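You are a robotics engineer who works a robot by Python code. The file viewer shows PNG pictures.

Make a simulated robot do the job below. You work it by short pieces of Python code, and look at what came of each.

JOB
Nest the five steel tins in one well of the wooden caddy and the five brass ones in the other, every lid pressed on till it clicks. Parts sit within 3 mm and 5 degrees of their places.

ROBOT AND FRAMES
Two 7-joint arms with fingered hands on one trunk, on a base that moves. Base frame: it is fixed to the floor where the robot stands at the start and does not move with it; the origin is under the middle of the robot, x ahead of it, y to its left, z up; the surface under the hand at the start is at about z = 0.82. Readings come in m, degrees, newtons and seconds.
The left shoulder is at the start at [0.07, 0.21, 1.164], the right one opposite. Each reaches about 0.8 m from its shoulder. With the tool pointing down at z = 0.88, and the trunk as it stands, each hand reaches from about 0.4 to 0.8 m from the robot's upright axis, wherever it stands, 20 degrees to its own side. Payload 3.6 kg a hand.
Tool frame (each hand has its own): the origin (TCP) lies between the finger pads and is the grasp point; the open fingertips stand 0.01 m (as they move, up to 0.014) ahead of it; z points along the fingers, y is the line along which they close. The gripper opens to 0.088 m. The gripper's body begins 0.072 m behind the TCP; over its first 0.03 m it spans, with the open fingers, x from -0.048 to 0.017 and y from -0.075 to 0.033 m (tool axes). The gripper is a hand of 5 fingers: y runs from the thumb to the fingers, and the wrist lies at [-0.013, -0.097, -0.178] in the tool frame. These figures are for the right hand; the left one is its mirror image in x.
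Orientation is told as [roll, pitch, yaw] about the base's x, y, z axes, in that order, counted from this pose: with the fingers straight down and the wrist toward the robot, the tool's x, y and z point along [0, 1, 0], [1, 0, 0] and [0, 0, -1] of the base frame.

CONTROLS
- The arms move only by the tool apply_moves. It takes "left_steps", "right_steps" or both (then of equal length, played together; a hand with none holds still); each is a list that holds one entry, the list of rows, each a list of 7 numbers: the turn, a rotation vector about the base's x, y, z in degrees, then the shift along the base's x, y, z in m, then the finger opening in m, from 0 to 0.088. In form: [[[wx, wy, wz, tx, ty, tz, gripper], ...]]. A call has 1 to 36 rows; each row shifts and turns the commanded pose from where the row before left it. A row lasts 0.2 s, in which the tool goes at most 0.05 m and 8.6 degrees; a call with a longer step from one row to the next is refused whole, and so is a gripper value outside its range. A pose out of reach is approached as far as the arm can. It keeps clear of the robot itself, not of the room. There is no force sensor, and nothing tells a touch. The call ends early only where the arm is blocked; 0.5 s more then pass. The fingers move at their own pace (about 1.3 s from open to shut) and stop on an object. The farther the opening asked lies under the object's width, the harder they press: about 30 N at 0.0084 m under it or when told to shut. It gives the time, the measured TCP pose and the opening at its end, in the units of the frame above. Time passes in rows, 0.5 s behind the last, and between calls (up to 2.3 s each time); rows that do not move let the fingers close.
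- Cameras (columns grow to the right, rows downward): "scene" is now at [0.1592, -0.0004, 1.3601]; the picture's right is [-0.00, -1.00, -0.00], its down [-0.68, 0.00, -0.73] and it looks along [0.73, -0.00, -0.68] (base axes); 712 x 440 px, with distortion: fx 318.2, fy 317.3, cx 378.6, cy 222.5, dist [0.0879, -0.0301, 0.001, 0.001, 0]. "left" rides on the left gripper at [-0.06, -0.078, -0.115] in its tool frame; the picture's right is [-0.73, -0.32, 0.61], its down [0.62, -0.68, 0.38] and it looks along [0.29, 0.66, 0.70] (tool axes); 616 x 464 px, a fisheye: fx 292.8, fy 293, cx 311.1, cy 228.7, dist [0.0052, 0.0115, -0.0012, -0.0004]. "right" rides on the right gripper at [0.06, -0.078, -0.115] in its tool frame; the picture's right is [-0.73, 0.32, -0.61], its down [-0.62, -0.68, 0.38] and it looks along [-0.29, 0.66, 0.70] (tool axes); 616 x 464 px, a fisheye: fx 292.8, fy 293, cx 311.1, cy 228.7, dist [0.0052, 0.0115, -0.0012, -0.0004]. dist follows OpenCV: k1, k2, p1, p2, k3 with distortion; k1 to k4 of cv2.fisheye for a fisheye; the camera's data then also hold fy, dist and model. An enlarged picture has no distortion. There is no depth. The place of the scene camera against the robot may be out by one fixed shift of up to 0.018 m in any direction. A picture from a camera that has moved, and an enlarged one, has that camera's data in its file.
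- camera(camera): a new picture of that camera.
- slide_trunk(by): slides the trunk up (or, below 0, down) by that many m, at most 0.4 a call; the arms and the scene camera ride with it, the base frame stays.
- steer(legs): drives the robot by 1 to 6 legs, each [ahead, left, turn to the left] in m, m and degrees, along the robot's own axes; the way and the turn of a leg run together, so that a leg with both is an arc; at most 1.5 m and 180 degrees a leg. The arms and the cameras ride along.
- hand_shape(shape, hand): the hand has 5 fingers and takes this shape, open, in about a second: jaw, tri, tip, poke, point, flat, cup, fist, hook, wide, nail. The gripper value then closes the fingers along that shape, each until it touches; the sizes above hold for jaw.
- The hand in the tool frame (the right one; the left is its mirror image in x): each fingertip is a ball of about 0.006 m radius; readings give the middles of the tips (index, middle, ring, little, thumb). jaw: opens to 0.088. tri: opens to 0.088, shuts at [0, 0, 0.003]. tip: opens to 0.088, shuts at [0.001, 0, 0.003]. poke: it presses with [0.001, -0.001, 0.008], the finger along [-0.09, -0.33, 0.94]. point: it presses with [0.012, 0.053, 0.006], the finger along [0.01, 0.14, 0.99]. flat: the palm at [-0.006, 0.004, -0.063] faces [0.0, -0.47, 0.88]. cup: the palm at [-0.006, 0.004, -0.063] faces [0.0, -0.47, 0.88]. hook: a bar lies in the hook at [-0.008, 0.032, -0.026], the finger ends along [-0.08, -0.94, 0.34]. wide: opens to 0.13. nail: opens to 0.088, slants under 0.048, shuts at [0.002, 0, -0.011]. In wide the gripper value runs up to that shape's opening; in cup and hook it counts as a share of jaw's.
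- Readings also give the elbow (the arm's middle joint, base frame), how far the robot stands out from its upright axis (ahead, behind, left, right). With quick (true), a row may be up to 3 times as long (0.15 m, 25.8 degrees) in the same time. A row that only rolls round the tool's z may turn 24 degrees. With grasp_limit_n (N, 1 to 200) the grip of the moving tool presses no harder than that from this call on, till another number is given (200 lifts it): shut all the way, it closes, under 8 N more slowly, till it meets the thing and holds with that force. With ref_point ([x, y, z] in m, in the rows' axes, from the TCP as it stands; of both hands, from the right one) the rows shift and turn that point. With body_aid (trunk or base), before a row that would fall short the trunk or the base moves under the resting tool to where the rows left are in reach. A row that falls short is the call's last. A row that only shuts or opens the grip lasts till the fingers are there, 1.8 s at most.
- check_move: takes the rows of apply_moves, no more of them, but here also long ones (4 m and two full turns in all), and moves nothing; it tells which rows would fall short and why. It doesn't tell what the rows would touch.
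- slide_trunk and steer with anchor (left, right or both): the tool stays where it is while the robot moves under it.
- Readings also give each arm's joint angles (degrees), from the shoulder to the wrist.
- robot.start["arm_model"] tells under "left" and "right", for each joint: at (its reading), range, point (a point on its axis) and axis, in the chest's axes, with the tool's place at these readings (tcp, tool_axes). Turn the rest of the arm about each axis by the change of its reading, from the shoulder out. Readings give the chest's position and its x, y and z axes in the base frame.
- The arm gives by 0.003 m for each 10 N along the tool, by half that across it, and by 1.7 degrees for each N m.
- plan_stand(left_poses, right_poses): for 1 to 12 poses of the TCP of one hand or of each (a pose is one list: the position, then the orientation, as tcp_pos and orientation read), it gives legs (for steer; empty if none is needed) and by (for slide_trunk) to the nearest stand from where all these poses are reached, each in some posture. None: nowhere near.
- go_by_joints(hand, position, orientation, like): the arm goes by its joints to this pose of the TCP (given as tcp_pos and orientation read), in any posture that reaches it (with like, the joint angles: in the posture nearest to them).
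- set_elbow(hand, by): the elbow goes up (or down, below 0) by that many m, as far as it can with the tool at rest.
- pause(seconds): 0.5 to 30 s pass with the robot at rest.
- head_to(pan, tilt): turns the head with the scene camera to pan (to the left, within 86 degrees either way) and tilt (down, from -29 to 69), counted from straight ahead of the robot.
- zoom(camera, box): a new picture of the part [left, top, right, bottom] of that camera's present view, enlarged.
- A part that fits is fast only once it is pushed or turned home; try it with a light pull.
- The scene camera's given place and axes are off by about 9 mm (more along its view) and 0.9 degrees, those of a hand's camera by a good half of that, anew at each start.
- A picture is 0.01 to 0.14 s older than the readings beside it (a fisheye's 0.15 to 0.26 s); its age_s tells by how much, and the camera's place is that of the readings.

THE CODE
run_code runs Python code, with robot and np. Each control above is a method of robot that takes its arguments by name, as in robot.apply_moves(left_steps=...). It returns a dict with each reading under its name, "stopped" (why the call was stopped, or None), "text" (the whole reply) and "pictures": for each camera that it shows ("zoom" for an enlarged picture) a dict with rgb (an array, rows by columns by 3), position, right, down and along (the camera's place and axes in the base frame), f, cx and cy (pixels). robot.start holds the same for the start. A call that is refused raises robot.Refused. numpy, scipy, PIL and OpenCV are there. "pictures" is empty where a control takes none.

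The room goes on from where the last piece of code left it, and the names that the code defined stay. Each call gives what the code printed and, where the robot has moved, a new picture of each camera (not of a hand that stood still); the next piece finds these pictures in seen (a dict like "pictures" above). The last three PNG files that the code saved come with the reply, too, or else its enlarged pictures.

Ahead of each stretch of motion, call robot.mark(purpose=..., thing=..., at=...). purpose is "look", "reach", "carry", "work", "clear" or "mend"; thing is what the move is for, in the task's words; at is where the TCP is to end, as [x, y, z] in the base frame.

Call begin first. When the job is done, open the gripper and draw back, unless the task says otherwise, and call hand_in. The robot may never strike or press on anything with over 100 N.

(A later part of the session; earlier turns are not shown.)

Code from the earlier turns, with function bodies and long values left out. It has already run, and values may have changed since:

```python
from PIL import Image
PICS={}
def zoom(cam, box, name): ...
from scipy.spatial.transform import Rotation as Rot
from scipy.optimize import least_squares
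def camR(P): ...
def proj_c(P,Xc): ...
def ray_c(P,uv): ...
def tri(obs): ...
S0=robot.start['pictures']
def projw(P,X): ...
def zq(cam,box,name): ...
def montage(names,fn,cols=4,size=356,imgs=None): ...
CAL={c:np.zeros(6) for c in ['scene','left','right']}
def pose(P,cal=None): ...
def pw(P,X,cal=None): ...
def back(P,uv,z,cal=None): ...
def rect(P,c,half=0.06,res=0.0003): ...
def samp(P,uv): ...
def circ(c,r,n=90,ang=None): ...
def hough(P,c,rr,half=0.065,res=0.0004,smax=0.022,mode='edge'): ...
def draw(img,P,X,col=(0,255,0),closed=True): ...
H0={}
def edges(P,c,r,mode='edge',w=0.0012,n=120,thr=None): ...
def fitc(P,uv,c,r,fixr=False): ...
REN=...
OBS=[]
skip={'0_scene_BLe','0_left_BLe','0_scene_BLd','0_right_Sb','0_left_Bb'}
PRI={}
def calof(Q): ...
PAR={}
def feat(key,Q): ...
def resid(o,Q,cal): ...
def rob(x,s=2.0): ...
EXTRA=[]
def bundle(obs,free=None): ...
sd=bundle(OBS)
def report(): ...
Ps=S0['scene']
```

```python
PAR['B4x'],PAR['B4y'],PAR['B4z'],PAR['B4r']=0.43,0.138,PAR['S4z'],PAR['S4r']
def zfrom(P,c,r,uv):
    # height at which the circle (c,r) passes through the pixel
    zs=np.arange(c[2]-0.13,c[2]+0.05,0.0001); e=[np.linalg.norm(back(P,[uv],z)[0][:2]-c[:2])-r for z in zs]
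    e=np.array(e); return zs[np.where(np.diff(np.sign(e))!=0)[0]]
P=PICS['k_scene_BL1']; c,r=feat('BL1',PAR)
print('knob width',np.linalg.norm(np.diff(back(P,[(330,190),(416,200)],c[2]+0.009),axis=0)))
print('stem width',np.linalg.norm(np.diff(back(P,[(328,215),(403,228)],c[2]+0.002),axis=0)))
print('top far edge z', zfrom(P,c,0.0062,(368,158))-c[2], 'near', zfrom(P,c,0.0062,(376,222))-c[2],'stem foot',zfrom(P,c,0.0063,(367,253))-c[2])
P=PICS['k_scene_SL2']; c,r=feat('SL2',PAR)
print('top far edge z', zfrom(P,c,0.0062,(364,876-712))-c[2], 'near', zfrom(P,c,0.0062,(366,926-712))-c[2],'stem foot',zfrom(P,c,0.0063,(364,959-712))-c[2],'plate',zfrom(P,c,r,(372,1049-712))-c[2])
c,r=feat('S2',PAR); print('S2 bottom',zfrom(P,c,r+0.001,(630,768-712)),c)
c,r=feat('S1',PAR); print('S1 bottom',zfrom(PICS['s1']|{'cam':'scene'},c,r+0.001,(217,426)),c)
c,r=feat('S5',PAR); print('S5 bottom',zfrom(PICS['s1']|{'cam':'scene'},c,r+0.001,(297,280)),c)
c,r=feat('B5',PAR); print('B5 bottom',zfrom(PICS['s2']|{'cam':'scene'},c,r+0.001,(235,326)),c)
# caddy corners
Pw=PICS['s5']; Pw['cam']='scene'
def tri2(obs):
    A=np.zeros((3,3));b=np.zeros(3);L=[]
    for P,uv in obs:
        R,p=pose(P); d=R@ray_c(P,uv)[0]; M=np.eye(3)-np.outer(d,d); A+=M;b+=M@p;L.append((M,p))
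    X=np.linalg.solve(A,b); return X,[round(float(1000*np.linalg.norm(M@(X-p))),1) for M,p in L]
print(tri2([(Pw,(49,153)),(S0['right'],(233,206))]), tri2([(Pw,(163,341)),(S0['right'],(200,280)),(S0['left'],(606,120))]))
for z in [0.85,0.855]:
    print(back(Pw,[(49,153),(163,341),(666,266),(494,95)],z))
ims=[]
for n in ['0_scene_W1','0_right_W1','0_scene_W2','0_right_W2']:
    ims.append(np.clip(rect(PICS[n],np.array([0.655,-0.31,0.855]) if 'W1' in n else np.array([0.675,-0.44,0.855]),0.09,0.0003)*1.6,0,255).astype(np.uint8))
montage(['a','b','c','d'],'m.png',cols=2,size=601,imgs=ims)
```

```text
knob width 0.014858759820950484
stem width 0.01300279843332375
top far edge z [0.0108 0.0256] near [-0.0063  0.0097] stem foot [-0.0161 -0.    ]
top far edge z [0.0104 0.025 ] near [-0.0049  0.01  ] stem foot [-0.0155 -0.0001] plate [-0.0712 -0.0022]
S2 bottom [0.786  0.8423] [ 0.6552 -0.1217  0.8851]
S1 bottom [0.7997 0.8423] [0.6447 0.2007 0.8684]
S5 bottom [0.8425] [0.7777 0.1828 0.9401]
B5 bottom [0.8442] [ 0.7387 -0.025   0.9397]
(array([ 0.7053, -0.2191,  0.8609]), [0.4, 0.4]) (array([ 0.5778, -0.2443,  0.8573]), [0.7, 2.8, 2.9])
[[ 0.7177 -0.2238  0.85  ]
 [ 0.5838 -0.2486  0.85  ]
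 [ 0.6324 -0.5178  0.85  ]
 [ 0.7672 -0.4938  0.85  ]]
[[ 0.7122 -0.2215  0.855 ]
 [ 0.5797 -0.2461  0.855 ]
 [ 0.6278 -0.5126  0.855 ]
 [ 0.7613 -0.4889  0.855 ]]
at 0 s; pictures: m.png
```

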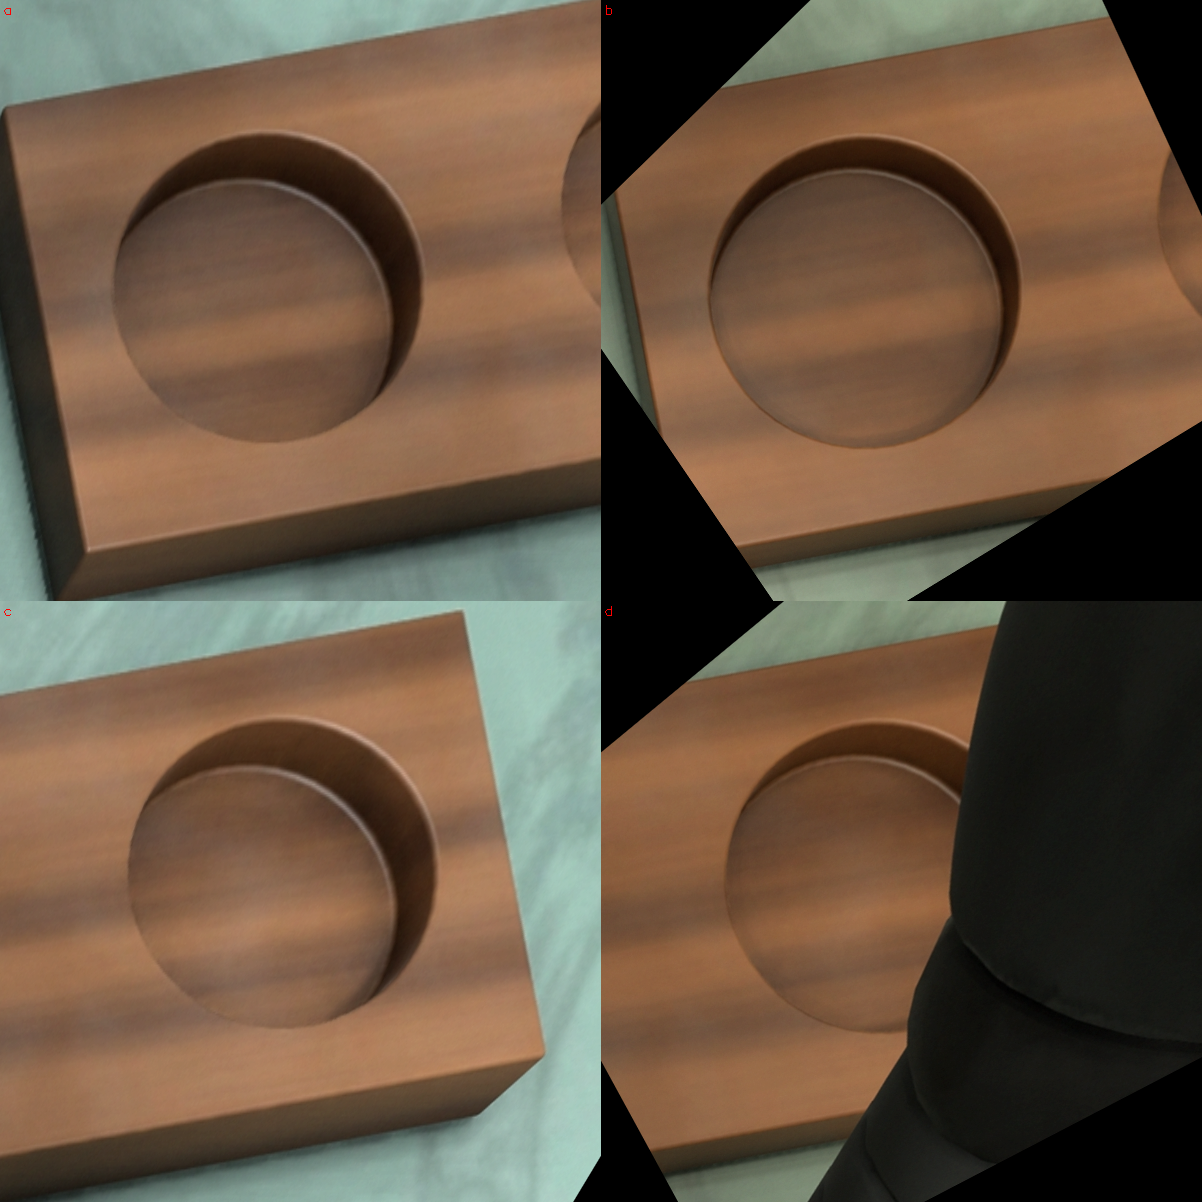

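```python
Pt=PICS['t1']; Pt['cam']='scene'
print('leg foot',back(Pt,[(440,408),(427,385)],0.0))
for z in [0.8,0.75,0.7,0.5,0.3,0.2,0.1]: print('brown',z,back(Pt,[(372,282),(5,359)],z).round(3).tolist())
P2=PICS['t2']; P2['cam']='right'
for z in [0.2,0.3,0.4]: print('base',z,back(P2,[(285,185),(280,240),(245,295),(10,560)],z).round(3).tolist())
zoom('left',[500,380,616,464],'t3'); zoom('scene',[330,380,470,440],'t4'); zoom('scene',[600,100,712,260],'t5')
```

```text
leg foot [[ 0.5033 -0.8219  0.    ]
 [ 0.5263 -0.8188  0.    ]]
brown 0.8 [[0.361, -0.33, 0.8], [0.326, -0.135, 0.8]]
brown 0.75 [[0.379, -0.359, 0.75], [0.341, -0.147, 0.75]]
brown 0.7 [[0.396, -0.389, 0.7], [0.355, -0.159, 0.7]]
brown 0.5 [[0.465, -0.509, 0.5], [0.411, -0.208, 0.5]]
brown 0.3 [[0.534, -0.629, 0.3], [0.468, -0.257, 0.3]]
brown 0.2 [[0.569, -0.688, 0.2], [0.496, -0.282, 0.2]]
brown 0.1 [[0.604, -0.748, 0.1], [0.525, -0.306, 0.1]]
base 0.2 [[0.183, -0.147, 0.2], [0.133, -0.194, 0.2], [0.082, -0.208, 0.2], [-0.105, -0.202, 0.2]]
base 0.3 [[0.206, -0.152, 0.3], [0.162, -0.195, 0.3], [0.115, -0.207, 0.3], [-0.053, -0.202, 0.3]]
base 0.4 [[0.23, -0.158, 0.4], [0.19, -0.196, 0.4], [0.149, -0.207, 0.4], [-0.002, -0.202, 0.4]]
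t3 {'position': array([0.4463, 0.097 , 1.2501]), 'right': array([-0.3238, -0.7258, -0.6069]), 'down': array([-0.6825,  0.6235, -0.3814]), 'along': array([ 0.6552,  0.2908, -0.6973]), 'f': np.float64(417.5), 'cx': np.float64(-279.6), 'cy': np.float64(-279.6), 'age_s': np.float64(0.214)} (616, 616, 3)
t4 {'position': array([ 0.1592, -0.0004,  1.3601]), 'right': array([-0.0018, -1.    , -0.0002]), 'down': array([-0.6793,  0.0013, -0.7338]), 'along': array([ 0.7338, -0.0012, -0.6793]), 'f': np.float64(1657.9), 'cx': np.float64(248.4), 'cy': np.float64(-723.7), 'age_s': np.float64(0.125)} (443, 712, 3)
t5 {'position': array([ 0.1592, -0.0004,  1.3601]), 'right': array([-0.0018, -1.    , -0.0002]), 'down': array([-0.6793,  0.0013, -0.7338]), 'along': array([ 0.7338, -0.0012, -0.6793]), 'f': np.float64(913.0), 'cx': np.float64(-321.3), 'cy': np.float64(338.7), 'age_s': np.float64(0.125)} (443, 712, 3)
at 0 s; pictures: t3.png, t4.png, t5.png
```

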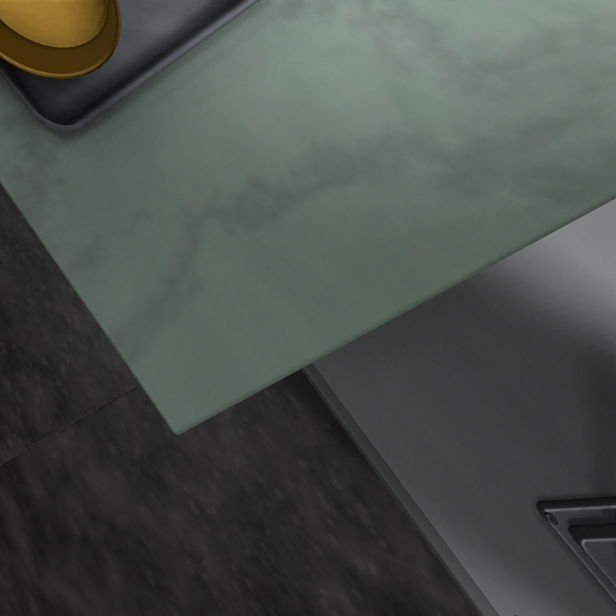

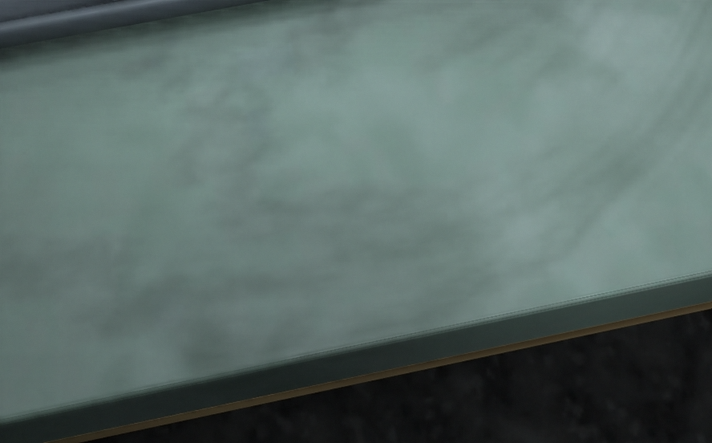

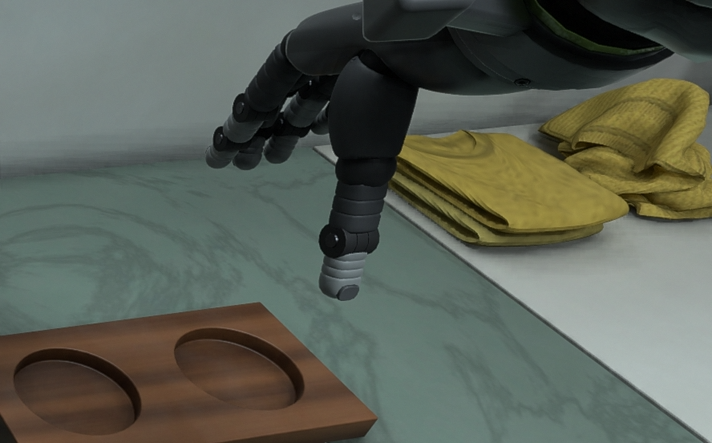

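```python
AM=robot.start['arm_model']
R_DOWN=np.array([[0,1,0],[1,0,0],[0,0,-1.]]).T
def Rof(o): return Rot.from_euler('xyz',o,degrees=True).as_matrix()@R_DOWN
def rod(a,t):
    K=np.array([[0,-a[2],a[1]],[a[2],0,-a[0]],[-a[1],a[0],0]]); return np.eye(3)+np.sin(t)*K+(1-np.cos(t))*K@K
ARM={}
for h in AM:
    m=AM[h]; ax=np.array(m['axis']); ax/=np.linalg.norm(ax,axis=1,keepdims=True)
    ARM[h]=dict(ax=ax,pt=np.array(m['point']),at=np.radians(m['at']),rg=np.radians(m['range']),tcp=np.array(m['tcp']),R=np.array(m['tool_axes']).T)
def fk(h,q,full=False):
    m=ARM[h]; R=np.eye(3); t=np.zeros(3); A=[];Pp=[]
    for i in range(7):
        A.append(R@m['ax'][i]); Pp.append(R@m['pt'][i]+t)
        Ri=rod(m['ax'][i],q[i]-m['at'][i]); t=R@(m['pt'][i]-Ri@m['pt'][i])+t; R=R@Ri
    p=R@m['tcp']+t; Rt=R@m['R']
    return (p,Rt,np.array(A),np.array(Pp)) if full else (p,Rt)
def ik(h,p,R,q0,it=60,margin=np.radians(3)):
    m=ARM[h]; q=q0.copy(); lo=m['rg'][:,0]+margin; hi=m['rg'][:,1]-margin; q=np.clip(q,lo,hi)
    for _ in range(it):
        pp,RR,A,Pp=fk(h,q,True); e=np.r_[p-pp,0.2*Rot.from_matrix(R@RR.T).as_rotvec()]
        if np.linalg.norm(e)<3e-4: return q,True
        J=np.vstack([np.cross(A,pp-Pp).T,0.2*A.T])
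        for _ in range(3):
            dq=J.T@np.linalg.solve(J@J.T+1e-4*np.eye(6),e)
            blk=((q<=lo+1e-6)&(dq<0))|((q>=hi-1e-6)&(dq>0))
            if not blk.any(): break
            J[:,blk]=0
        s=np.abs(dq).max(); dq*=min(1,0.3/s); q=np.clip(q+dq,lo,hi)
    return q,False
def tochest(st,p,R):
    Rz=Rot.from_euler('z',st[2],degrees=True).as_matrix(); c=np.array([st[0],st[1],st[3]])
    return Rz.T@(np.array(p)-c),Rz.T@R
rng=np.random.default_rng(0)
SEEDS={}
for h in ARM:
    SEEDS[h]=[np.radians(AM['left']['at']),np.radians(AM['right']['at'])]
print(fk('right',ARM['right']['at']))
# mirror test
print(fk('right',np.radians(AM['left']['at'])), fk('left',np.radians(AM['right']['at'])))
for h,pp in [('right',[0.876,-0.112,0.90,0,0,0]),('right',[0.43,0.138,0.93,0,0,45]),('left',[0.43,0.138,0.93,0,0,0])]:
    print(robot.plan_stand(**{h+'_poses':[pp]})['text'])
```

```text
(array([ 0.4988, -0.2608, -0.0406]), array([[-0.0014,  1.    ,  0.0023],
       [ 1.    ,  0.0014,  0.0005],
       [ 0.0005,  0.0023, -1.    ]]))
(array([ 0.5198, -0.1584, -0.0266]), array([[ 0.0007,  1.    ,  0.0031],
       [ 1.    , -0.0007, -0.0002],
       [-0.0002,  0.0031, -1.    ]])) (array([ 0.499 ,  0.2611, -0.0406]), array([[ 0.0014,  1.    ,  0.0024],
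       [ 1.    , -0.0014, -0.001 ],
       [-0.001 ,  0.0024, -1.    ]]))
legs: [[0.15, 0.0, 0.0], [0.0, 0.0, 30.0]]
by: 0.0
legs: []
by: 0.0
legs: []
by: 0.0
at 0 s; pictures: scene
```

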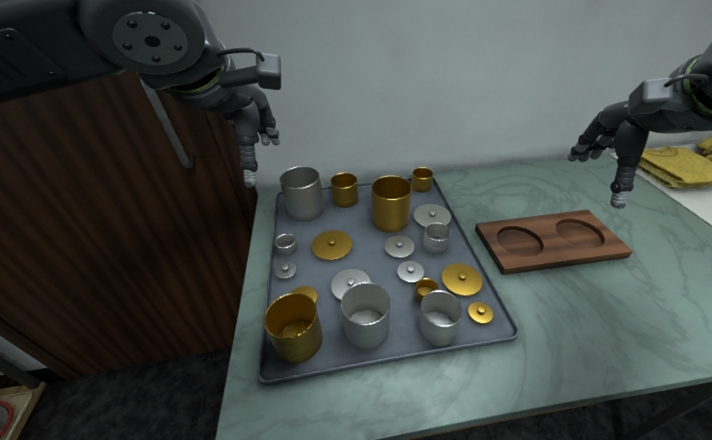

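```python
import time
def arm_swivel(h,p,R,n=36):
    """all postures along the elbow circle, found numerically from seeds"""
    out=[]
    for q0 in SEEDS[h]+[np.radians([60,60,-40,90,90,-40,50]),np.radians([80,30,-70,80,60,-50,20])]:
        q,ok=ik(h,p,R,q0)
        if ok: out.append(q)
    return out
def qmargin(h,q):
    rg=ARM[h]['rg']; return np.degrees(np.minimum(q-rg[:,0],rg[:,1]-q))
t0=time.time()
for dz in [-0.40,-0.30,-0.15]:
  print('dz',dz)
  for x in np.arange(0.75,0.19,-0.05):
    row=''
    for y in np.arange(0.3,-0.51,-0.1):
        s=''
        for yaw in [90,60,30,0,-30]:
            ok=False
            w=np.array([x,y,dz])+Rof([0,0,yaw])@np.array([-0.013,-0.097,-0.178])
            d=np.linalg.norm(w-[0.067,-0.21,0])
            if 0.18<d<0.61:
              for q0 in SEEDS['right']:
                q,ok=ik('right',np.array([x,y,dz]),Rof([0,0,yaw]),q0,it=30)
                if ok: break
            s+='#' if ok else '.'
        row+=s+' '
    print(round(x,2),'\t',row)
print(time.time()-t0)
```

```text
dz -0.4
0.75 	 ..... ..... ..... ..... ..... ..... ..... ..... ..... 
0.7 	 ..... ..... ..... ..... ..##. ..### ...## ..... ..... 
0.65 	 ..... ..... ..... ..### .#### .#### ..### ...## ....# 
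0.6 	 ..... ..... .###. ##### ##### ##### .#### ..### ...## 
0.55 	 ..... .##.. ##### ##### ##### ##### ##### .#### ..### 
0.5 	 ..... ###.. ##### ##### ##### ##### ##### ##### .#### 
0.45 	 ..... ####. ##### ##### ##### ##### ##### ##### .#### 
0.4 	 ..... ###.. ####. ##### ##### ##### ##### ##### ##### 
0.35 	 .#... ###.. ####. ##### ####. ####. ##### ##### ##### 
0.3 	 ##... ###.. ###.. ###.. ###.. ####. ####. ##### ##### 
0.25 	 ##... ##... ###.. ##... ##... ##... ####. ##### ##### 
0.2 	 ##... ##... ##... ##... #.... ##... ###.. ##### ##### 
dz -0.3
0.75 	 ..... ..... ..... ..... ..... ...#. ..... ..... ..... 
0.7 	 ..... ..... ..... ..##. ..### ..### ..### ...## ..... 
0.65 	 ..... ..... .###. .#### .#### .#### .#### ..### ...## 
0.6 	 ..... ..#.. ##### ##### ##### ##### ##### .#### ..### 
0.55 	 ..... .##.. ##### ##### ##### ##### ##### .#### .#### 
0.5 	 ..... ####. ##### ##### ##### ##### ##### ##### .#### 
0.45 	 ..... ####. ##### ##### ##### ##### ##### ##### .#### 
0.4 	 .#... ###.. ##### ##### ##### ##### ##### ##### ##### 
0.35 	 ##... ###.. ####. ##### ##..# ##... ###.. ##### ##### 
0.3 	 ##... ###.. ####. ##.#. #.... #.... ##... ####. ##### 
0.25 	 #.... ##... ###.. #.... ..... ..... ##... ###.. ##### 
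0.2 	 ..... ##... ##... ..... ..... ..... #.... ###.. ##### 
dz -0.15
0.75 	 ..... ..... ..... ..... ...#. ...## ...## ..... ..... 
0.7 	 ..... ..... ..... ..### .#### ..### ..### ...## ....# 
0.65 	 ..... ..... .###. .#### .#### .#### .#### ..### ...## 
0.6 	 ..... .##.. ##### ##### ##### ##### .#### .#### ..### 
0.55 	 ..... ####. ##### ##### ##### ##### ##### .#### ..### 
0.5 	 ..... ####. ##### ##### ##### ##### ##### .#### .#### 
0.45 	 ..... ####. ##### ##### ##### ##### ##### ##### .#### 
0.4 	 ##... ####. ##### ##### ##### ###.. ####. ##### .#### 
0.35 	 ##... ###.. ##### ##### #.... ##... ###.. ####. .#### 
0.3 	 #.... ###.. ##### #...# ..... #.... ##... ###.. .#### 
0.25 	 #.... ###.. ####. ....# ..... ..... #.... ###.. ##### 
0.2 	 ..... ##... #.##. ..... ..... ..... ..... ###.. ####. 
29.522032737731934
at 0 s; pictures: none, as the robot has not moved
```

```python
robot.mark(purpose='look',thing='table legs and tray',at=[0.5051,-0.2613,1.121])
r=robot.head_to(pan=0,tilt=60)
print(r['text'])
```

```text
time: 1.2
left_tcp_pos: [0.5251, 0.1576, 1.1341]
left_orientation: [0.0, 0.2, 0.0]
left_width: 0.088
left_shape: jaw
left_fingertips: [[-0.0053, 0.0492, 0.0024], [0.0092, 0.0504, 0.0031], [0.0232, 0.0501, 0.0005], [0.0359, 0.0481, -0.0157], [0.0, -0.0501, 0.0007]]
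left_joint angles: [116.7, 47.5, -94.8, 110.6, 79.1, -81.0, 64.3]
left_elbow: [0.2739, 0.4163, 1.2643]
right_tcp_pos: [0.5054, -0.2616, 1.1213]
right_orientation: [0.1, 0.3, 0.1]
right_width: 0.0875
right_shape: jaw
right_fingertips: [[0.005, 0.049, 0.0018], [-0.0091, 0.0497, 0.0032], [-0.0228, 0.05, -0.0009], [-0.0366, 0.0487, -0.0162], [-0.0004, -0.0507, 0.0012]]
right_joint angles: [-16.6, 135.6, 21.8, 115.8, 100.4, -44.1, 51.2]
right_elbow: [0.1612, -0.4149, 1.3701]
trunk travel left (down, up): [-0.7, 0.24]
robot x, y, heading: [0.0017, -0.0008, 0.1]
stands out: [0.59, 0.267, 0.482, 0.496]
chest position: [0.0034, 0.0, 1.1627]
chest axes: [[1.0, 0.0, -0.0025], [0.0, 1.0, 0.0002], [0.0025, -0.0002, 1.0]]
head pan, tilt: [0.1, 60.1]
at 1 s; pictures: scene
```

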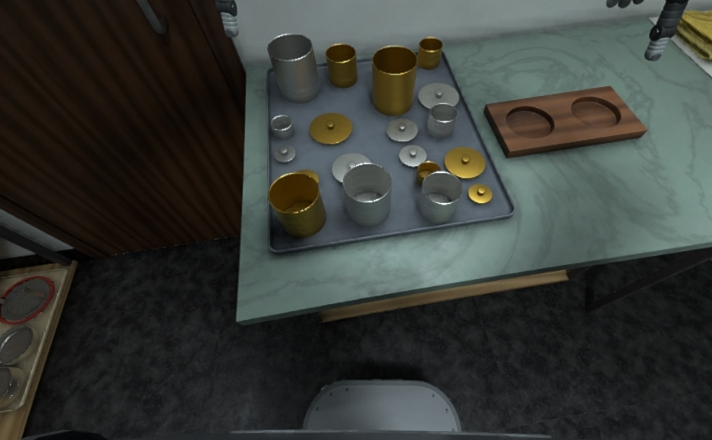

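```python
def grab(tag):
    for c,P in seen.items():
        if c in CAL: P['cam']=c; PICS[f'{tag}_{c}']=P
grab('1'); P=PICS['1_scene']; print({a:b for a,b in P.items() if a!='rgb'})
def bright(P,fn,g=0.55):
    Image.fromarray((255*(P['rgb']/255.)**g).astype(np.uint8)).save(fn)
bright(zq('scene',[200,230,640,440],'u1'),'u1.png')
bright(zq('scene',[520,230,680,330],'u2'),'u2.png')
bright(zq('scene',[180,220,400,360],'u3'),'u3.png')
for z in [0.2,0.3,0.4]: print('base',z,back(P,[(380,380),(330,385),(305,425),(460,425)],z).round(3).tolist())
print('chest',back(P,[(380,432)],1.2),back(P,[(380,432)],1.1))
print('corner',back(P,[(236,321)],0.835))
```

```text
{'position': array([ 0.1353, -0.0001,  1.3313]), 'right': array([ 0.0017, -1.    , -0.0002]), 'down': array([-0.868 , -0.0014, -0.4966]), 'along': array([ 0.4966,  0.001 , -0.868 ]), 'f': 318.2, 'cx': 378.6, 'cy': 222.5, 'fy': 317.3, 'dist': array([ 0.0879, -0.0301,  0.001 ,  0.001 ,  0.    ]), 'model': 'radial', 'age_s': 0.131, 'cam': 'scene'}
base 0.2 [[0.227, 0.001, 0.2], [0.213, 0.156, 0.2], [0.113, 0.22, 0.2], [0.116, -0.231, 0.2]]
base 0.3 [[0.219, 0.001, 0.3], [0.207, 0.142, 0.3], [0.116, 0.2, 0.3], [0.118, -0.21, 0.3]]
base 0.4 [[0.212, 0.001, 0.4], [0.201, 0.129, 0.4], [0.118, 0.181, 0.4], [0.12, -0.189, 0.4]]
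chest [[0.138  0.0018 1.2   ]] [[0.1339 0.0018 1.1   ]]
corner [[0.2579 0.2142 0.835 ]]
at 1 s; pictures: u1.png, u2.png, u3.png
```

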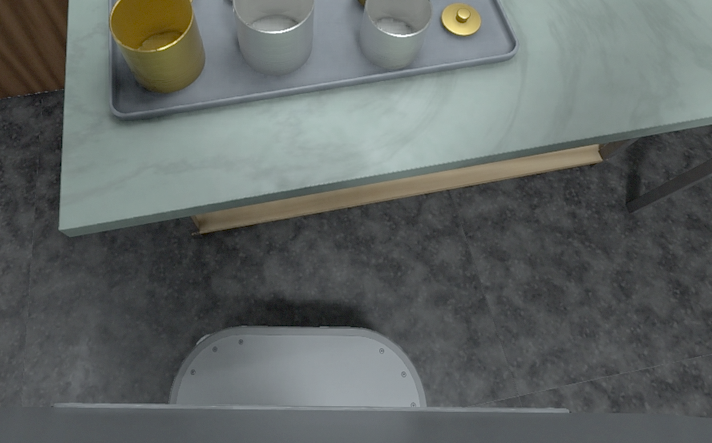

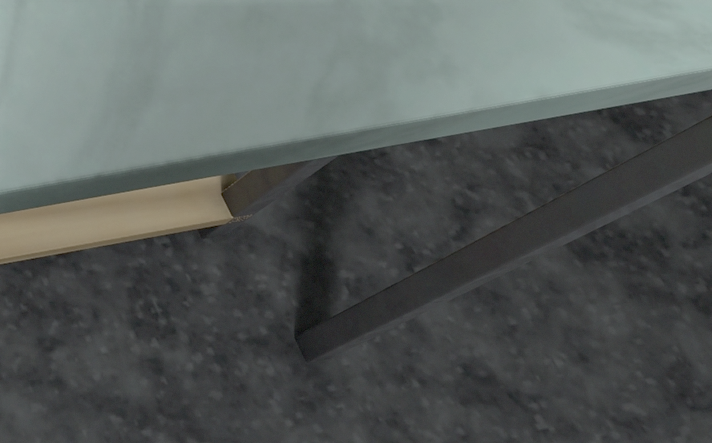

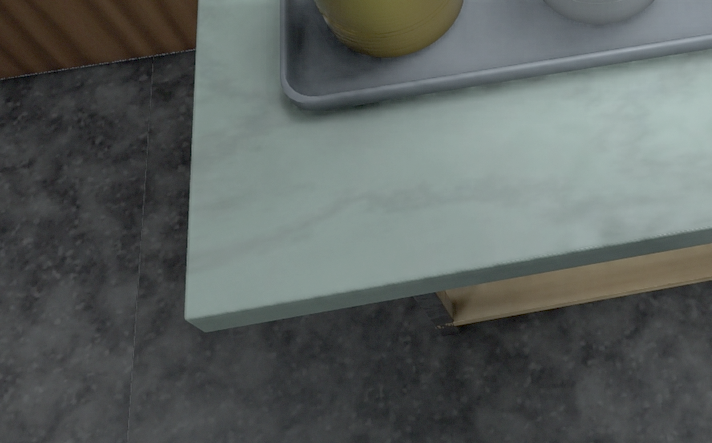

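```python
print('left foot',back(PICS['u3'],[(445,335)],0.0),'right foot',back(PICS['u2'],[(210,237)],0.0))
for z in [0.1,0.15,0.2,0.25]: print(z,back(PICS['u3'],[(453,324)],z),back(PICS['u2'],[(236,218)],z))
print(tri2([(PICS['u2'],(236,218)),(PICS['t1'],(372,282))]))
print('leg upper',[back(PICS['u2'],[(320,160)],z).round(3).tolist() for z in [0.3,0.4,0.5,0.6]])
```

```text
left foot [[0.4335 0.2427 0.    ]] right foot [[ 0.6161 -0.7694  0.    ]]
0.1 [[0.4242 0.2163 0.1   ]] [[ 0.5982 -0.7392  0.1   ]]
0.15 [[0.4127 0.2075 0.15  ]] [[ 0.5795 -0.7089  0.15  ]]
0.2 [[0.4012 0.1988 0.2   ]] [[ 0.5609 -0.6786  0.2   ]]
0.25 [[0.3897 0.19   0.25  ]] [[ 0.5423 -0.6483  0.25  ]]
(array([ 0.6888, -0.8909, -0.1445]), [3.1, 3.1])
leg upper [[[0.57, -0.695, 0.3]], [[0.529, -0.627, 0.4]], [[0.487, -0.559, 0.5]], [[0.445, -0.491, 0.6]]]
at 1 s; pictures: none, as the robot has not moved
```

```python
def dav(Rm,a1,a2,a3):
    # R = rot(a1,t1) rot(a2,t2) rot(a3,t3); both solutions, Rm (n,3,3)
    v=Rm@a3; c=v@a1
    A=a1@a3-(a1@a2)*(a2@a3); B=a1@np.cross(a2,a3); C=c-(a1@a2)*(a2@a3)
    ph=np.arctan2(B,A); ac=np.arccos(np.clip(C/np.hypot(A,B),-1,1)); out=[]
    for s in (1,-1):
        t2=ph+s*ac; R2=Rot.from_rotvec(t2[:,None]*a2).as_matrix(); u=R2@a3
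        up=u-np.outer(u@a1,a1); vp=v-np.outer(v@a1,a1); t1=np.arctan2(np.cross(up,vp)@a1,(up*vp).sum(1))
        R1=Rot.from_rotvec(t1[:,None]*a1).as_matrix(); R3=np.swapaxes(R1@R2,1,2)@Rm
        t3=Rot.from_matrix(R3).as_rotvec()@a3; out.append(np.stack([t1,t2,t3],1))
    return out
wrap=lambda a:(a+np.pi)%(2*np.pi)-np.pi
for h,m in ARM.items():
    m['q4s']=np.radians(np.arange(8,146,0.25)); m['S']=m['pt'][1]; m['Wr']=m['pt'][5]
    m['ds']=np.array([np.linalg.norm(rod(m['ax'][3],t-m['at'][3])@(m['Wr']-m['pt'][3])+m['pt'][3]-m['S']) for t in m['q4s']])
    m['wt']=m['R'].T@(m['Wr']-m['tcp'])
print(ARM['right']['ds'][[0,20,60,100,200,-1]])
PSI=np.radians(np.arange(0,360,6.))
def aik(h,p,R):
    m=ARM[h]; W=p+R@m['wt']; d=np.linalg.norm(W-m['S']); i0=m['ds'].argmax()
    if d>m['ds'].max() or d<m['ds'][-1]: return np.zeros((0,7)),np.zeros((0,3)),W
    q4=np.interp(-d,-m['ds'][i0:],m['q4s'][i0:]); R4=rod(m['ax'][3],q4-m['at'][3])
    w0=R4@(m['Wr']-m['pt'][3])+m['pt'][3]-m['S']; w0/=np.linalg.norm(w0); w=(W-m['S'])/d
    ax=np.cross(w0,w); R0=rod(ax/np.linalg.norm(ax),np.arctan2(np.linalg.norm(ax),w0@w))
    Rs=Rot.from_rotvec(PSI[:,None]*w).as_matrix()@R0
    E=Rs@(m['pt'][3]-m['S'])+m['S']
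    Rw=np.swapaxes(Rs@R4,1,2)@(R@m['R'].T)
    Q=[];EE=[]
    for a in dav(Rs,*m['ax'][:3]):
        for b in dav(Rw,*m['ax'][4:]):
            q=np.concatenate([wrap(a+m['at'][:3]),np.full((len(PSI),1),q4),wrap(b+m['at'][4:])],1)
            ok=((q>m['rg'][:,0])&(q<m['rg'][:,1])).all(1); Q.append(q[ok]); EE.append(E[ok])
    return np.concatenate(Q),np.concatenate(EE),W
def boxd(X):
    lo=np.array([-0.13,-0.15,-0.40]); hi=np.array([0.135,0.15,0.10])
    d1=np.linalg.norm(np.maximum(np.maximum(lo-X,X-hi),0),axis=-1)
    d2=np.linalg.norm(X-np.array([0.05,0,0.22]),axis=-1)-0.12
    return np.minimum(d1,d2)
def best(h,p,R,branch=None):
    Q,E,W=aik(h,p,R)
    if not len(Q): return -99,None
    m=ARM[h]; mg=np.degrees(np.minimum(Q-m['rg'][:,0],m['rg'][:,1]-Q)); mg[:,3]=np.minimum(mg[:,3],np.degrees(Q[:,3])-20)
    t=np.linspace(0,1,6)[:,None,None]; F=E[None]*(1-t)+W*t; U=m['S']*(1-(0.5+t/2))+E[None]*(0.5+t/2)
    cl=np.minimum(boxd(F).min(0),boxd(U).min(0))-0.055
    sc=np.minimum(np.minimum(mg.min(1),cl*500),np.abs(np.degrees(Q[:,1])-90))
    if branch=='lo': sc[Q[:,1]>np.pi/2]=-99
    if branch=='hi': sc[Q[:,1]<np.pi/2]=-99
    i=sc.argmax(); return sc[i],np.degrees(Q[i])
q=aik('right',*fk('right',ARM['right']['at']))[0]; print(len(q), fk('right',q[0]))
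def XY(k):
    return {'W1':np.array([0.657,-0.298]),'W2':np.array([0.681,-0.431])}.get(k,None) if k[0]=='W' else feat(k,PAR)[0][:2]
ZR={**{f'{m}L{i}':(0.855,0.95) for m in 'SB' for i in range(1,6)},**{f'{m}{i}':(0.86+0.018*(i-1),0.96+0.018*i) for m in 'SB' for i in range(1,6)},'W1':(0.93,1.05),'W2':(0.93,1.05)}
def score(st,h,k,yaws=range(-60,91,15),branch=None):
    b=(-99,None)
    for yw in yaws:
        y=yw if h=='right' else -yw
        s=min(best(h,*tochest(st,[*XY(k),z],Rof([0,0,y+st[2]])),branch)[0] for z in ZR[k])
        if s>b[0]: b=(s,y+st[2])
    return b
t0=time.time()
keys=['S5','B5','B2','BL3','B3','SL5','W1','W2','BL1','B1','BL2','B4','S3','S4','SL1','S1','S2','SL2','SL3','SL4','BL4','BL5']
for st in [(0.13,0.0,10,1.163),(0.14,-0.05,15,1.163),(0.14,-0.05,15,1.25),(0.13,0.0,20,1.22),(0.06,0.0,10,1.163)]:
    print(st)
    for h in ['right','left']:
        print('  ',h,' '.join(f'{k}:{s[0]:.0f}@{s[1]}' for k in keys for s in [score(st,h,k)] if s[0]>-20))
print(time.time()-t0)
```

```text
[0.6006 0.6007 0.5976 0.5899 0.5513 0.2322]
30 (array([ 0.4988, -0.2606, -0.0406]), array([[-0.0014,  1.    ,  0.0023],
       [ 1.    ,  0.0014,  0.0005],
       [ 0.0005,  0.0023, -1.    ]]))
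(0.13, 0.0, 10, 1.163)
   right S5:21@40 B5:34@55 B2:32@10 BL3:35@25 B3:29@40 SL5:37@55 W1:27@40 W2:28@10 BL1:12@100 B1:18@100 BL2:36@100 B4:20@100 S3:4@100 S4:10@100 SL1:31@70 S1:27@70 S2:28@70 SL2:30@100 SL3:36@70 SL4:31@100 BL4:21@100 BL5:40@70
   left S5:33@-20 B5:21@-35 B3:20@-5 BL1:14@-80 B1:27@-65 BL2:25@-80 B4:6@-80 S3:27@-80 S4:15@-80 SL1:36@-65 S1:36@-35 S2:16@-50 SL2:28@-65 SL3:26@-50 SL4:34@-80 BL4:15@-65 BL5:39@-50
(0.14, -0.05, 15, 1.163)
   right S5:21@45 B5:34@60 B2:35@30 BL3:36@30 B3:31@45 SL5:34@60 W1:27@75 W2:28@0 BL1:6@105 B1:15@105 BL2:35@105 B4:25@105 S3:1@105 S4:11@105 SL1:29@75 S1:26@75 S2:29@90 SL2:28@105 SL3:34@90 SL4:32@105 BL4:20@105 BL5:40@75
   left S5:33@-15 B5:22@-45 B3:19@0 SL5:2@-30 BL1:17@-75 B1:29@-75 BL2:27@-75 B4:8@-75 S3:23@-75 S4:13@-75 SL1:36@-60 S1:36@-45 S2:18@-45 SL2:30@-60 SL3:28@-45 SL4:33@-75 BL4:18@-60 BL5:39@-45
(0.14, -0.05, 15, 1.25)
   right S5:15@30 B5:37@75 B2:30@0 BL3:30@15 B3:24@30 SL5:38@75 W1:25@45 W2:27@-30 BL1:11@105 B1:18@105 BL2:31@90 B4:25@105 S3:2@105 S4:11@105 SL1:24@75 S1:20@60 S2:29@90 SL2:33@105 SL3:40@90 SL4:37@105 BL4:20@90 BL5:35@60
   left S5:33@-15 B5:20@-30 BL1:13@-75 B1:25@-60 BL2:31@-75 B4:8@-75 S3:23@-75 S4:13@-75 SL1:42@-60 S1:42@-30 S2:13@-45 SL2:26@-60 SL3:23@-45 SL4:37@-75 BL4:13@-60 BL5:40@-30
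(0.13, 0.0, 20, 1.22)
   right S5:35@50 B5:33@65 B2:38@20 BL3:40@35 B3:38@50 SL5:28@80 W1:28@50 W2:28@-25 BL1:12@110 B1:15@110 BL2:33@110 B4:15@110 S3:0@110 S4:5@-40 SL1:39@80 S1:37@65 S2:26@65 SL2:21@110 SL3:29@110 SL4:29@110 BL4:21@95 BL5:42@80
   left S5:21@-10 B5:4@-25 BL1:3@-70 B1:15@-70 BL2:33@-70 B4:10@-70 S3:17@-70 S4:20@-70 SL1:41@-55 S1:40@-40 S2:1@-40 SL2:15@-55 SL3:12@-40 SL4:33@-55 BL4:3@-55 BL5:29@-40
(0.06, 0.0, 10, 1.163)
   right B5:32@40 SL5:37@40 W1:23@10 W2:26@-5 BL1:20@85 B1:29@100 BL2:37@70 B4:32@100 S3:19@100 S4:24@100 SL1:28@70 S1:23@55 S2:34@55 SL2:34@85 SL3:38@70 SL4:39@85 BL4:25@55 BL5:36@55
   left S5:6@10 B5:-3@-20 BL1:13@-65 B1:24@-65 BL2:36@-65 B4:22@-80 S3:26@-65 S4:31@-80 SL1:38@-35 S1:39@-35 S2:7@-35 SL2:24@-50 SL3:19@-35 SL4:40@-65 BL4:11@-50 BL5:37@-35
21.01137638092041
at 1 s; pictures: none, as the robot has not moved
```

```python
t0=time.time()
crit=['S5','B2','B3','W2','BL1','B4','S3','S4']
res=[]
for x in [0.09,0.11,0.13]:
  for y in [-0.08,0.0,0.08]:
    for hd in [0,10,20]:
      for z in [1.163]:
        st=(x,y,hd,z)
        sc={k:score(st,'right',k,yaws=range(-30,106,15)) for k in crit}
        res.append((min(s[0] for s in sc.values()),st,{k:(round(float(s[0])),s[1]) for k,s in sc.items()}))
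res.sort(key=lambda a:-a[0])
for a in res[:8]: print(a)
print(time.time()-t0)
for br in ['lo','hi']:
    st=(0.13,0.0,10,1.163)
    print(br,' '.join(f'{k}:{s[0]:.0f}@{s[1]}' for k in keys for s in [score(st,'right',k,branch=br)] if s[0]>-20))
```

```text
(np.float64(13.893321389943615), (0.11, 0.08, 10, 1.163), {'S5': (29, 40), 'B2': (24, -5), 'B3': (33, 25), 'W2': (31, -20), 'BL1': (25, 115), 'B4': (18, 115), 'S3': (14, 115), 'S4': (14, 115)})
(np.float64(13.760065844943293), (0.09, 0.08, 20, 1.163), {'S5': (32, 50), 'B2': (30, 5), 'B3': (34, 35), 'W2': (29, -10), 'BL1': (25, 110), 'B4': (17, 125), 'S3': (15, 125), 'S4': (14, 125)})
(np.float64(13.081693396382432), (0.09, 0.0, 20, 1.163), {'S5': (28, 35), 'B2': (29, 5), 'B3': (32, 35), 'W2': (28, -10), 'BL1': (21, 125), 'B4': (28, 125), 'S3': (13, 125), 'S4': (19, 125)})
(np.float64(12.895957361957915), (0.11, 0.0, 10, 1.163), {'S5': (16, 25), 'B2': (20, -5), 'B3': (22, 25), 'W2': (28, 10), 'BL1': (16, 100), 'B4': (29, 115), 'S3': (13, 115), 'S4': (19, 115)})
(np.float64(10.801981082953542), (0.13, 0.08, 0, 1.163), {'S5': (19, 45), 'B2': (11, 0), 'B3': (25, 30), 'W2': (25, -15), 'BL1': (18, 90), 'B4': (19, 105), 'S3': (14, 105), 'S4': (14, 105)})
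(np.float64(9.640538729819212), (0.13, 0.08, 10, 1.163), {'S5': (31, 55), 'B2': (33, 10), 'B3': (34, 40), 'W2': (28, -20), 'BL1': (22, 115), 'B4': (14, 115), 'S3': (10, 115), 'S4': (10, 115)})
(np.float64(9.483351025533201), (0.11, 0.08, 20, 1.163), {'S5': (32, 65), 'B2': (32, 20), 'B3': (33, 50), 'W2': (29, -10), 'BL1': (22, 125), 'B4': (13, 125), 'S3': (11, 125), 'S4': (9, 125)})
(np.float64(8.73302908146727), (0.11, 0.0, 20, 1.163), {'S5': (31, 50), 'B2': (33, 20), 'B3': (34, 50), 'W2': (28, -10), 'BL1': (17, 125), 'B4': (24, 125), 'S3': (9, 125), 'S4': (15, 125)})
21.28143882751465
lo S5:21@40 B5:34@55 B2:32@10 BL3:35@25 B3:29@40 SL5:37@55 W1:13@40 W2:21@-5 BL1:10@100 B1:18@100 BL2:36@100 B4:20@100 S3:4@100 S4:10@100 SL1:31@70 S1:27@70 S2:28@70 SL2:30@100 SL3:36@70 SL4:31@100 BL4:18@100 BL5:40@70
hi W1:27@40 W2:28@10 BL1:12@100 B1:8@85 S3:4@100 S4:0@100 S2:9@55 SL2:4@55 BL4:16@70
at 1 s; pictures: none, as the robot has not moved
```

```python
for c in ['right','left','scene']:
    rr=robot.camera(camera=c); P=rr['pictures'][c]; print(c,P['position'],P['along'],P['right'],list(rr.keys()))
Pa=zq('scene',[230,20,470,90],'w1'); bright(Pa,'w1.png',0.7)
bright(zq('right',[200,90,330,220],'w2'),'w2.png',0.7)
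bright(PICS['1_scene'],'w3.png',0.6)
print('door foot',back(PICS['1_scene'],[(100,257),(235,238)],0.0),'shelf left',back(PICS['1_scene'],[(75,263),(28,438)],0.2))
st=(0.10,0.02,18,1.163)
for k in keys:
    s=score(st,'right',k,yaws=range(-30,106,10),branch='lo')
    print(k,round(float(s[0])),s[1],[None if q is None else q.round().tolist() for z in ZR[k] for q in [best('right',*tochest(st,[*XY(k),z],Rof([0,0,s[1]])),'lo')[1]]])
```

```text
right [ 0.4273 -0.2012  1.2353] [ 0.655  -0.2888 -0.6983] [ 0.3258 -0.7259  0.6058] ['stopped', 'text', 'taken', 'pictures']
left [0.4467 0.0967 1.2506] [ 0.6545  0.291  -0.6979] [-0.3245 -0.7256 -0.6068] ['stopped', 'text', 'taken', 'pictures']
scene [ 0.1353 -0.0001  1.3313] [ 0.4966  0.001  -0.868 ] [ 0.0017 -1.     -0.0002] ['stopped', 'text', 'taken', 'pictures']
door foot [[0.7372 1.2204 0.    ]
 [0.8286 0.671  0.    ]] shelf left [[0.6241 1.1126 0.2   ]
 [0.094  0.9904 0.2   ]]
S5 31 48 [[86.0, 16.0, -94.0, 53.0, 84.0, -47.0, 10.0], [105.0, 14.0, -109.0, 52.0, 107.0, -50.0, 7.0]]
B5 32 48 [[96.0, 54.0, -108.0, 91.0, 88.0, -40.0, 9.0], [115.0, 53.0, -114.0, 91.0, 102.0, -49.0, 5.0]]
B2 30 8 [[89.0, 39.0, -115.0, 52.0, 86.0, -36.0, 33.0], [100.0, 42.0, -109.0, 57.0, 86.0, -51.0, 30.0]]
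BL3 36 18 [[83.0, 36.0, -104.0, 58.0, 73.0, -39.0, 35.0], [97.0, 39.0, -110.0, 65.0, 82.0, -45.0, 34.0]]
B3 34 38 [[89.0, 25.0, -109.0, 55.0, 92.0, -38.0, 14.0], [104.0, 25.0, -113.0, 58.0, 102.0, -46.0, 12.0]]
SL5 29 68 [[86.0, 58.0, -110.0, 72.0, -52.0, 41.0, 123.0], [100.0, 61.0, -112.0, 78.0, -55.0, 50.0, 133.0]]
W1 19 18 [[-30.0, 70.0, 34.0, 110.0, 69.0, -62.0, 10.0], [147.0, 8.0, 127.0, 110.0, 81.0, 47.0, 73.0]]
W2 28 -12 [[112.0, 16.0, 117.0, 95.0, 114.0, 53.0, 83.0], [135.0, 15.0, 115.0, 95.0, 86.0, 45.0, 97.0]]
BL1 11 88 [[-44.0, 67.0, 27.0, 127.0, -85.0, 62.0, 125.0], [139.0, 4.0, 136.0, 133.0, 71.0, 65.0, 6.0]]
B1 15 118 [[101.0, 69.0, -128.0, 114.0, -57.0, 48.0, 101.0], [111.0, 75.0, -116.0, 119.0, -54.0, 65.0, 113.0]]
BL2 35 108 [[83.0, 34.0, -106.0, 104.0, 97.0, -38.0, -29.0], [98.0, 36.0, -106.0, 109.0, 108.0, -43.0, -27.0]]
B4 22 118 [[105.0, 30.0, -121.0, 121.0, 105.0, -28.0, -24.0], [129.0, 29.0, -124.0, 122.0, -39.0, 32.0, 139.0]]
S3 7 108 [[-3.0, 76.0, -11.0, 134.0, -81.0, 65.0, 129.0], [16.0, 82.0, -6.0, 137.0, -63.0, 74.0, 138.0]]
S4 14 118 [[111.0, 53.0, -130.0, 129.0, -65.0, 34.0, 132.0], [134.0, 53.0, -131.0, 130.0, -42.0, 44.0, 128.0]]
SL1 40 88 [[83.0, 27.0, -104.0, 91.0, 87.0, -36.0, -7.0], [96.0, 28.0, -105.0, 96.0, 98.0, -41.0, -5.0]]
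S1 37 78 [[83.0, 23.0, -102.0, 78.0, 90.0, -37.0, -6.0], [98.0, 25.0, -104.0, 83.0, 102.0, -44.0, -4.0]]
S2 19 88 [[57.0, 69.0, -67.0, 93.0, -71.0, 60.0, 122.0], [114.0, 71.0, -118.0, 97.0, -53.0, 60.0, 124.0]]
SL2 23 108 [[94.0, 64.0, -119.0, 104.0, -56.0, 45.0, 108.0], [108.0, 67.0, -119.0, 109.0, -53.0, 56.0, 116.0]]
SL3 28 88 [[90.0, 59.0, -114.0, 95.0, -60.0, 39.0, 126.0], [102.0, 62.0, -112.0, 100.0, -60.0, 49.0, 134.0]]
SL4 32 108 [[81.0, 49.0, -103.0, 107.0, 105.0, -43.0, -45.0], [98.0, 51.0, -106.0, 112.0, -65.0, 48.0, 139.0]]
BL4 15 68 [[-19.0, 65.0, 9.0, 121.0, -98.0, 59.0, 149.0], [-25.0, 75.0, 26.0, 126.0, -87.0, 63.0, 156.0]]
BL5 38 68 [[81.0, 40.0, -101.0, 93.0, 77.0, -37.0, 8.0], [95.0, 42.0, -104.0, 98.0, 88.0, -43.0, 8.0]]
at 1 s; pictures: w1.png, w2.png, w3.png
```

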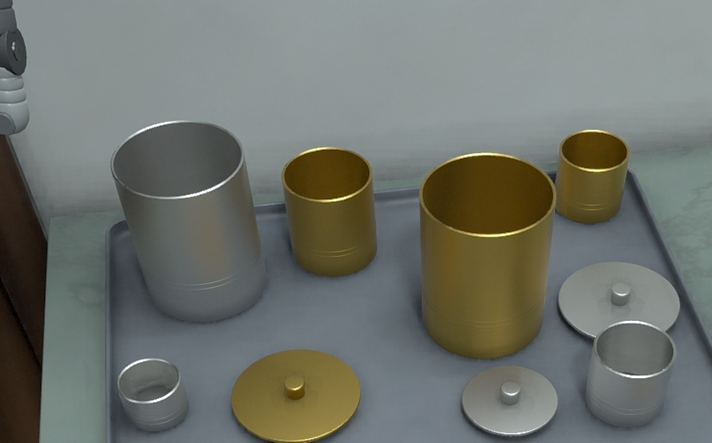

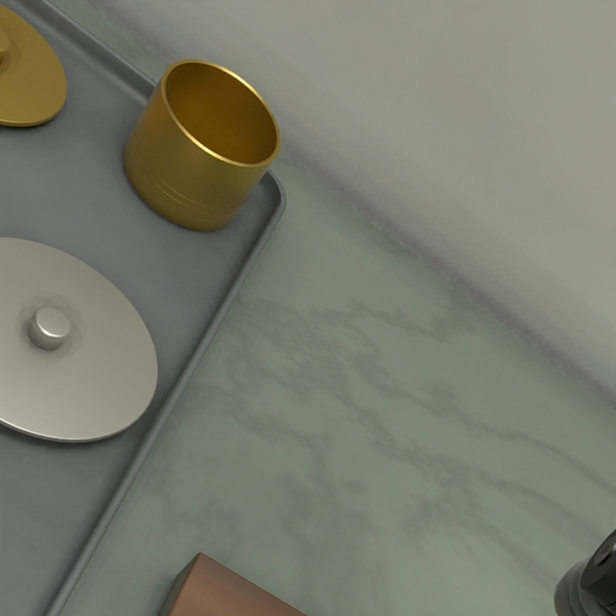

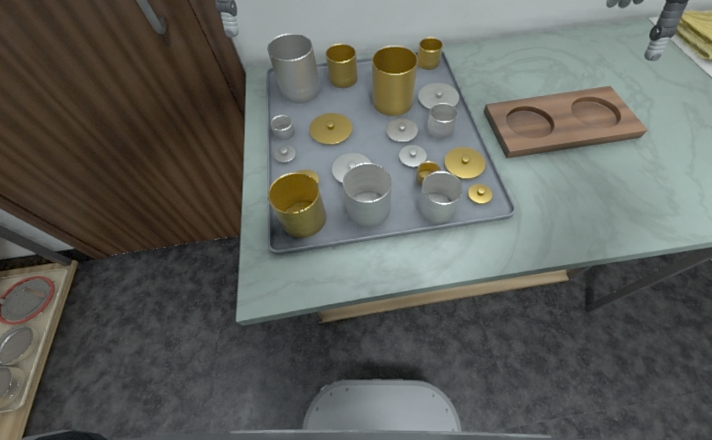

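```python
print('wall',back(PICS['w2'],[(300,160),(450,277),(600,392)],0.838),back(PICS['w1'],[(50,216),(400,178),(700,146)],0.838))
def rel(st,p,yaw):
    Rz=Rot.from_euler('z',st[2],degrees=True).as_matrix()
    q=Rz.T@(np.array(p)-[st[0],st[1],st[3]-1.163]); return q,yaw-st[2]
def chk(st,seq,h='right',p0=None,y0=0.0):
    p=np.array([0.5054,-0.2616,1.1213]) if p0 is None else p0; y=y0; rows=[]
    for k,z,yw in seq:
        q,y2=rel(st,[*XY(k),z],yw); rows.append([0,0,float(y2-y),*map(float,q-p),0.03]); p=q;y=y2
    return robot.check_move(**{h+'_steps':[rows]})
st=(0.10,0.02,18,1.163)
r=chk(st,[('SL1',0.95,70),('SL1',0.855,70),('SL1',0.9,70),('S1',0.9,70),('S1',0.95,70),('S2',0.95,50),('S2',0.88,50),('S2',0.92,50),('SL2',0.92,70),('SL2',0.855,70),('S2',0.92,60),('S2',0.97,60),('S3',0.97,100),('S3',0.9,100)])
print(r['text']); print(r.keys())
```

```text
wall [[ 0.9517 -0.1392  0.838 ]
 [ 0.9679 -0.2318  0.838 ]
 [ 0.9876 -0.3359  0.838 ]] [[ 0.8568  0.3201  0.838 ]
 [ 0.9073  0.0393  0.838 ]
 [ 0.9523 -0.2155  0.838 ]]
right hand would fall short: row 1, 2, 3, 4, 5, 6 (row 1: joint 1, 2 at its end (1 is at the shoulder); short by 0.057 m and 9.0 degrees; another posture of the arm reaches the last pose; with body_aid the robot looks for a place from which the rows are in reach)
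right fingertips at the last pose, as now bent (base frame): [[0.305, -0.174, 0.898], [0.319, -0.175, 0.897], [0.333, -0.177, 0.9], [0.345, -0.18, 0.916], [0.296, -0.273, 0.899]]
dict_keys(['stopped', 'text', 'right hand would fall short', 'right fingertips at the last pose, as now bent (base frame)', 'pictures'])
at 1 s; pictures: scene
```

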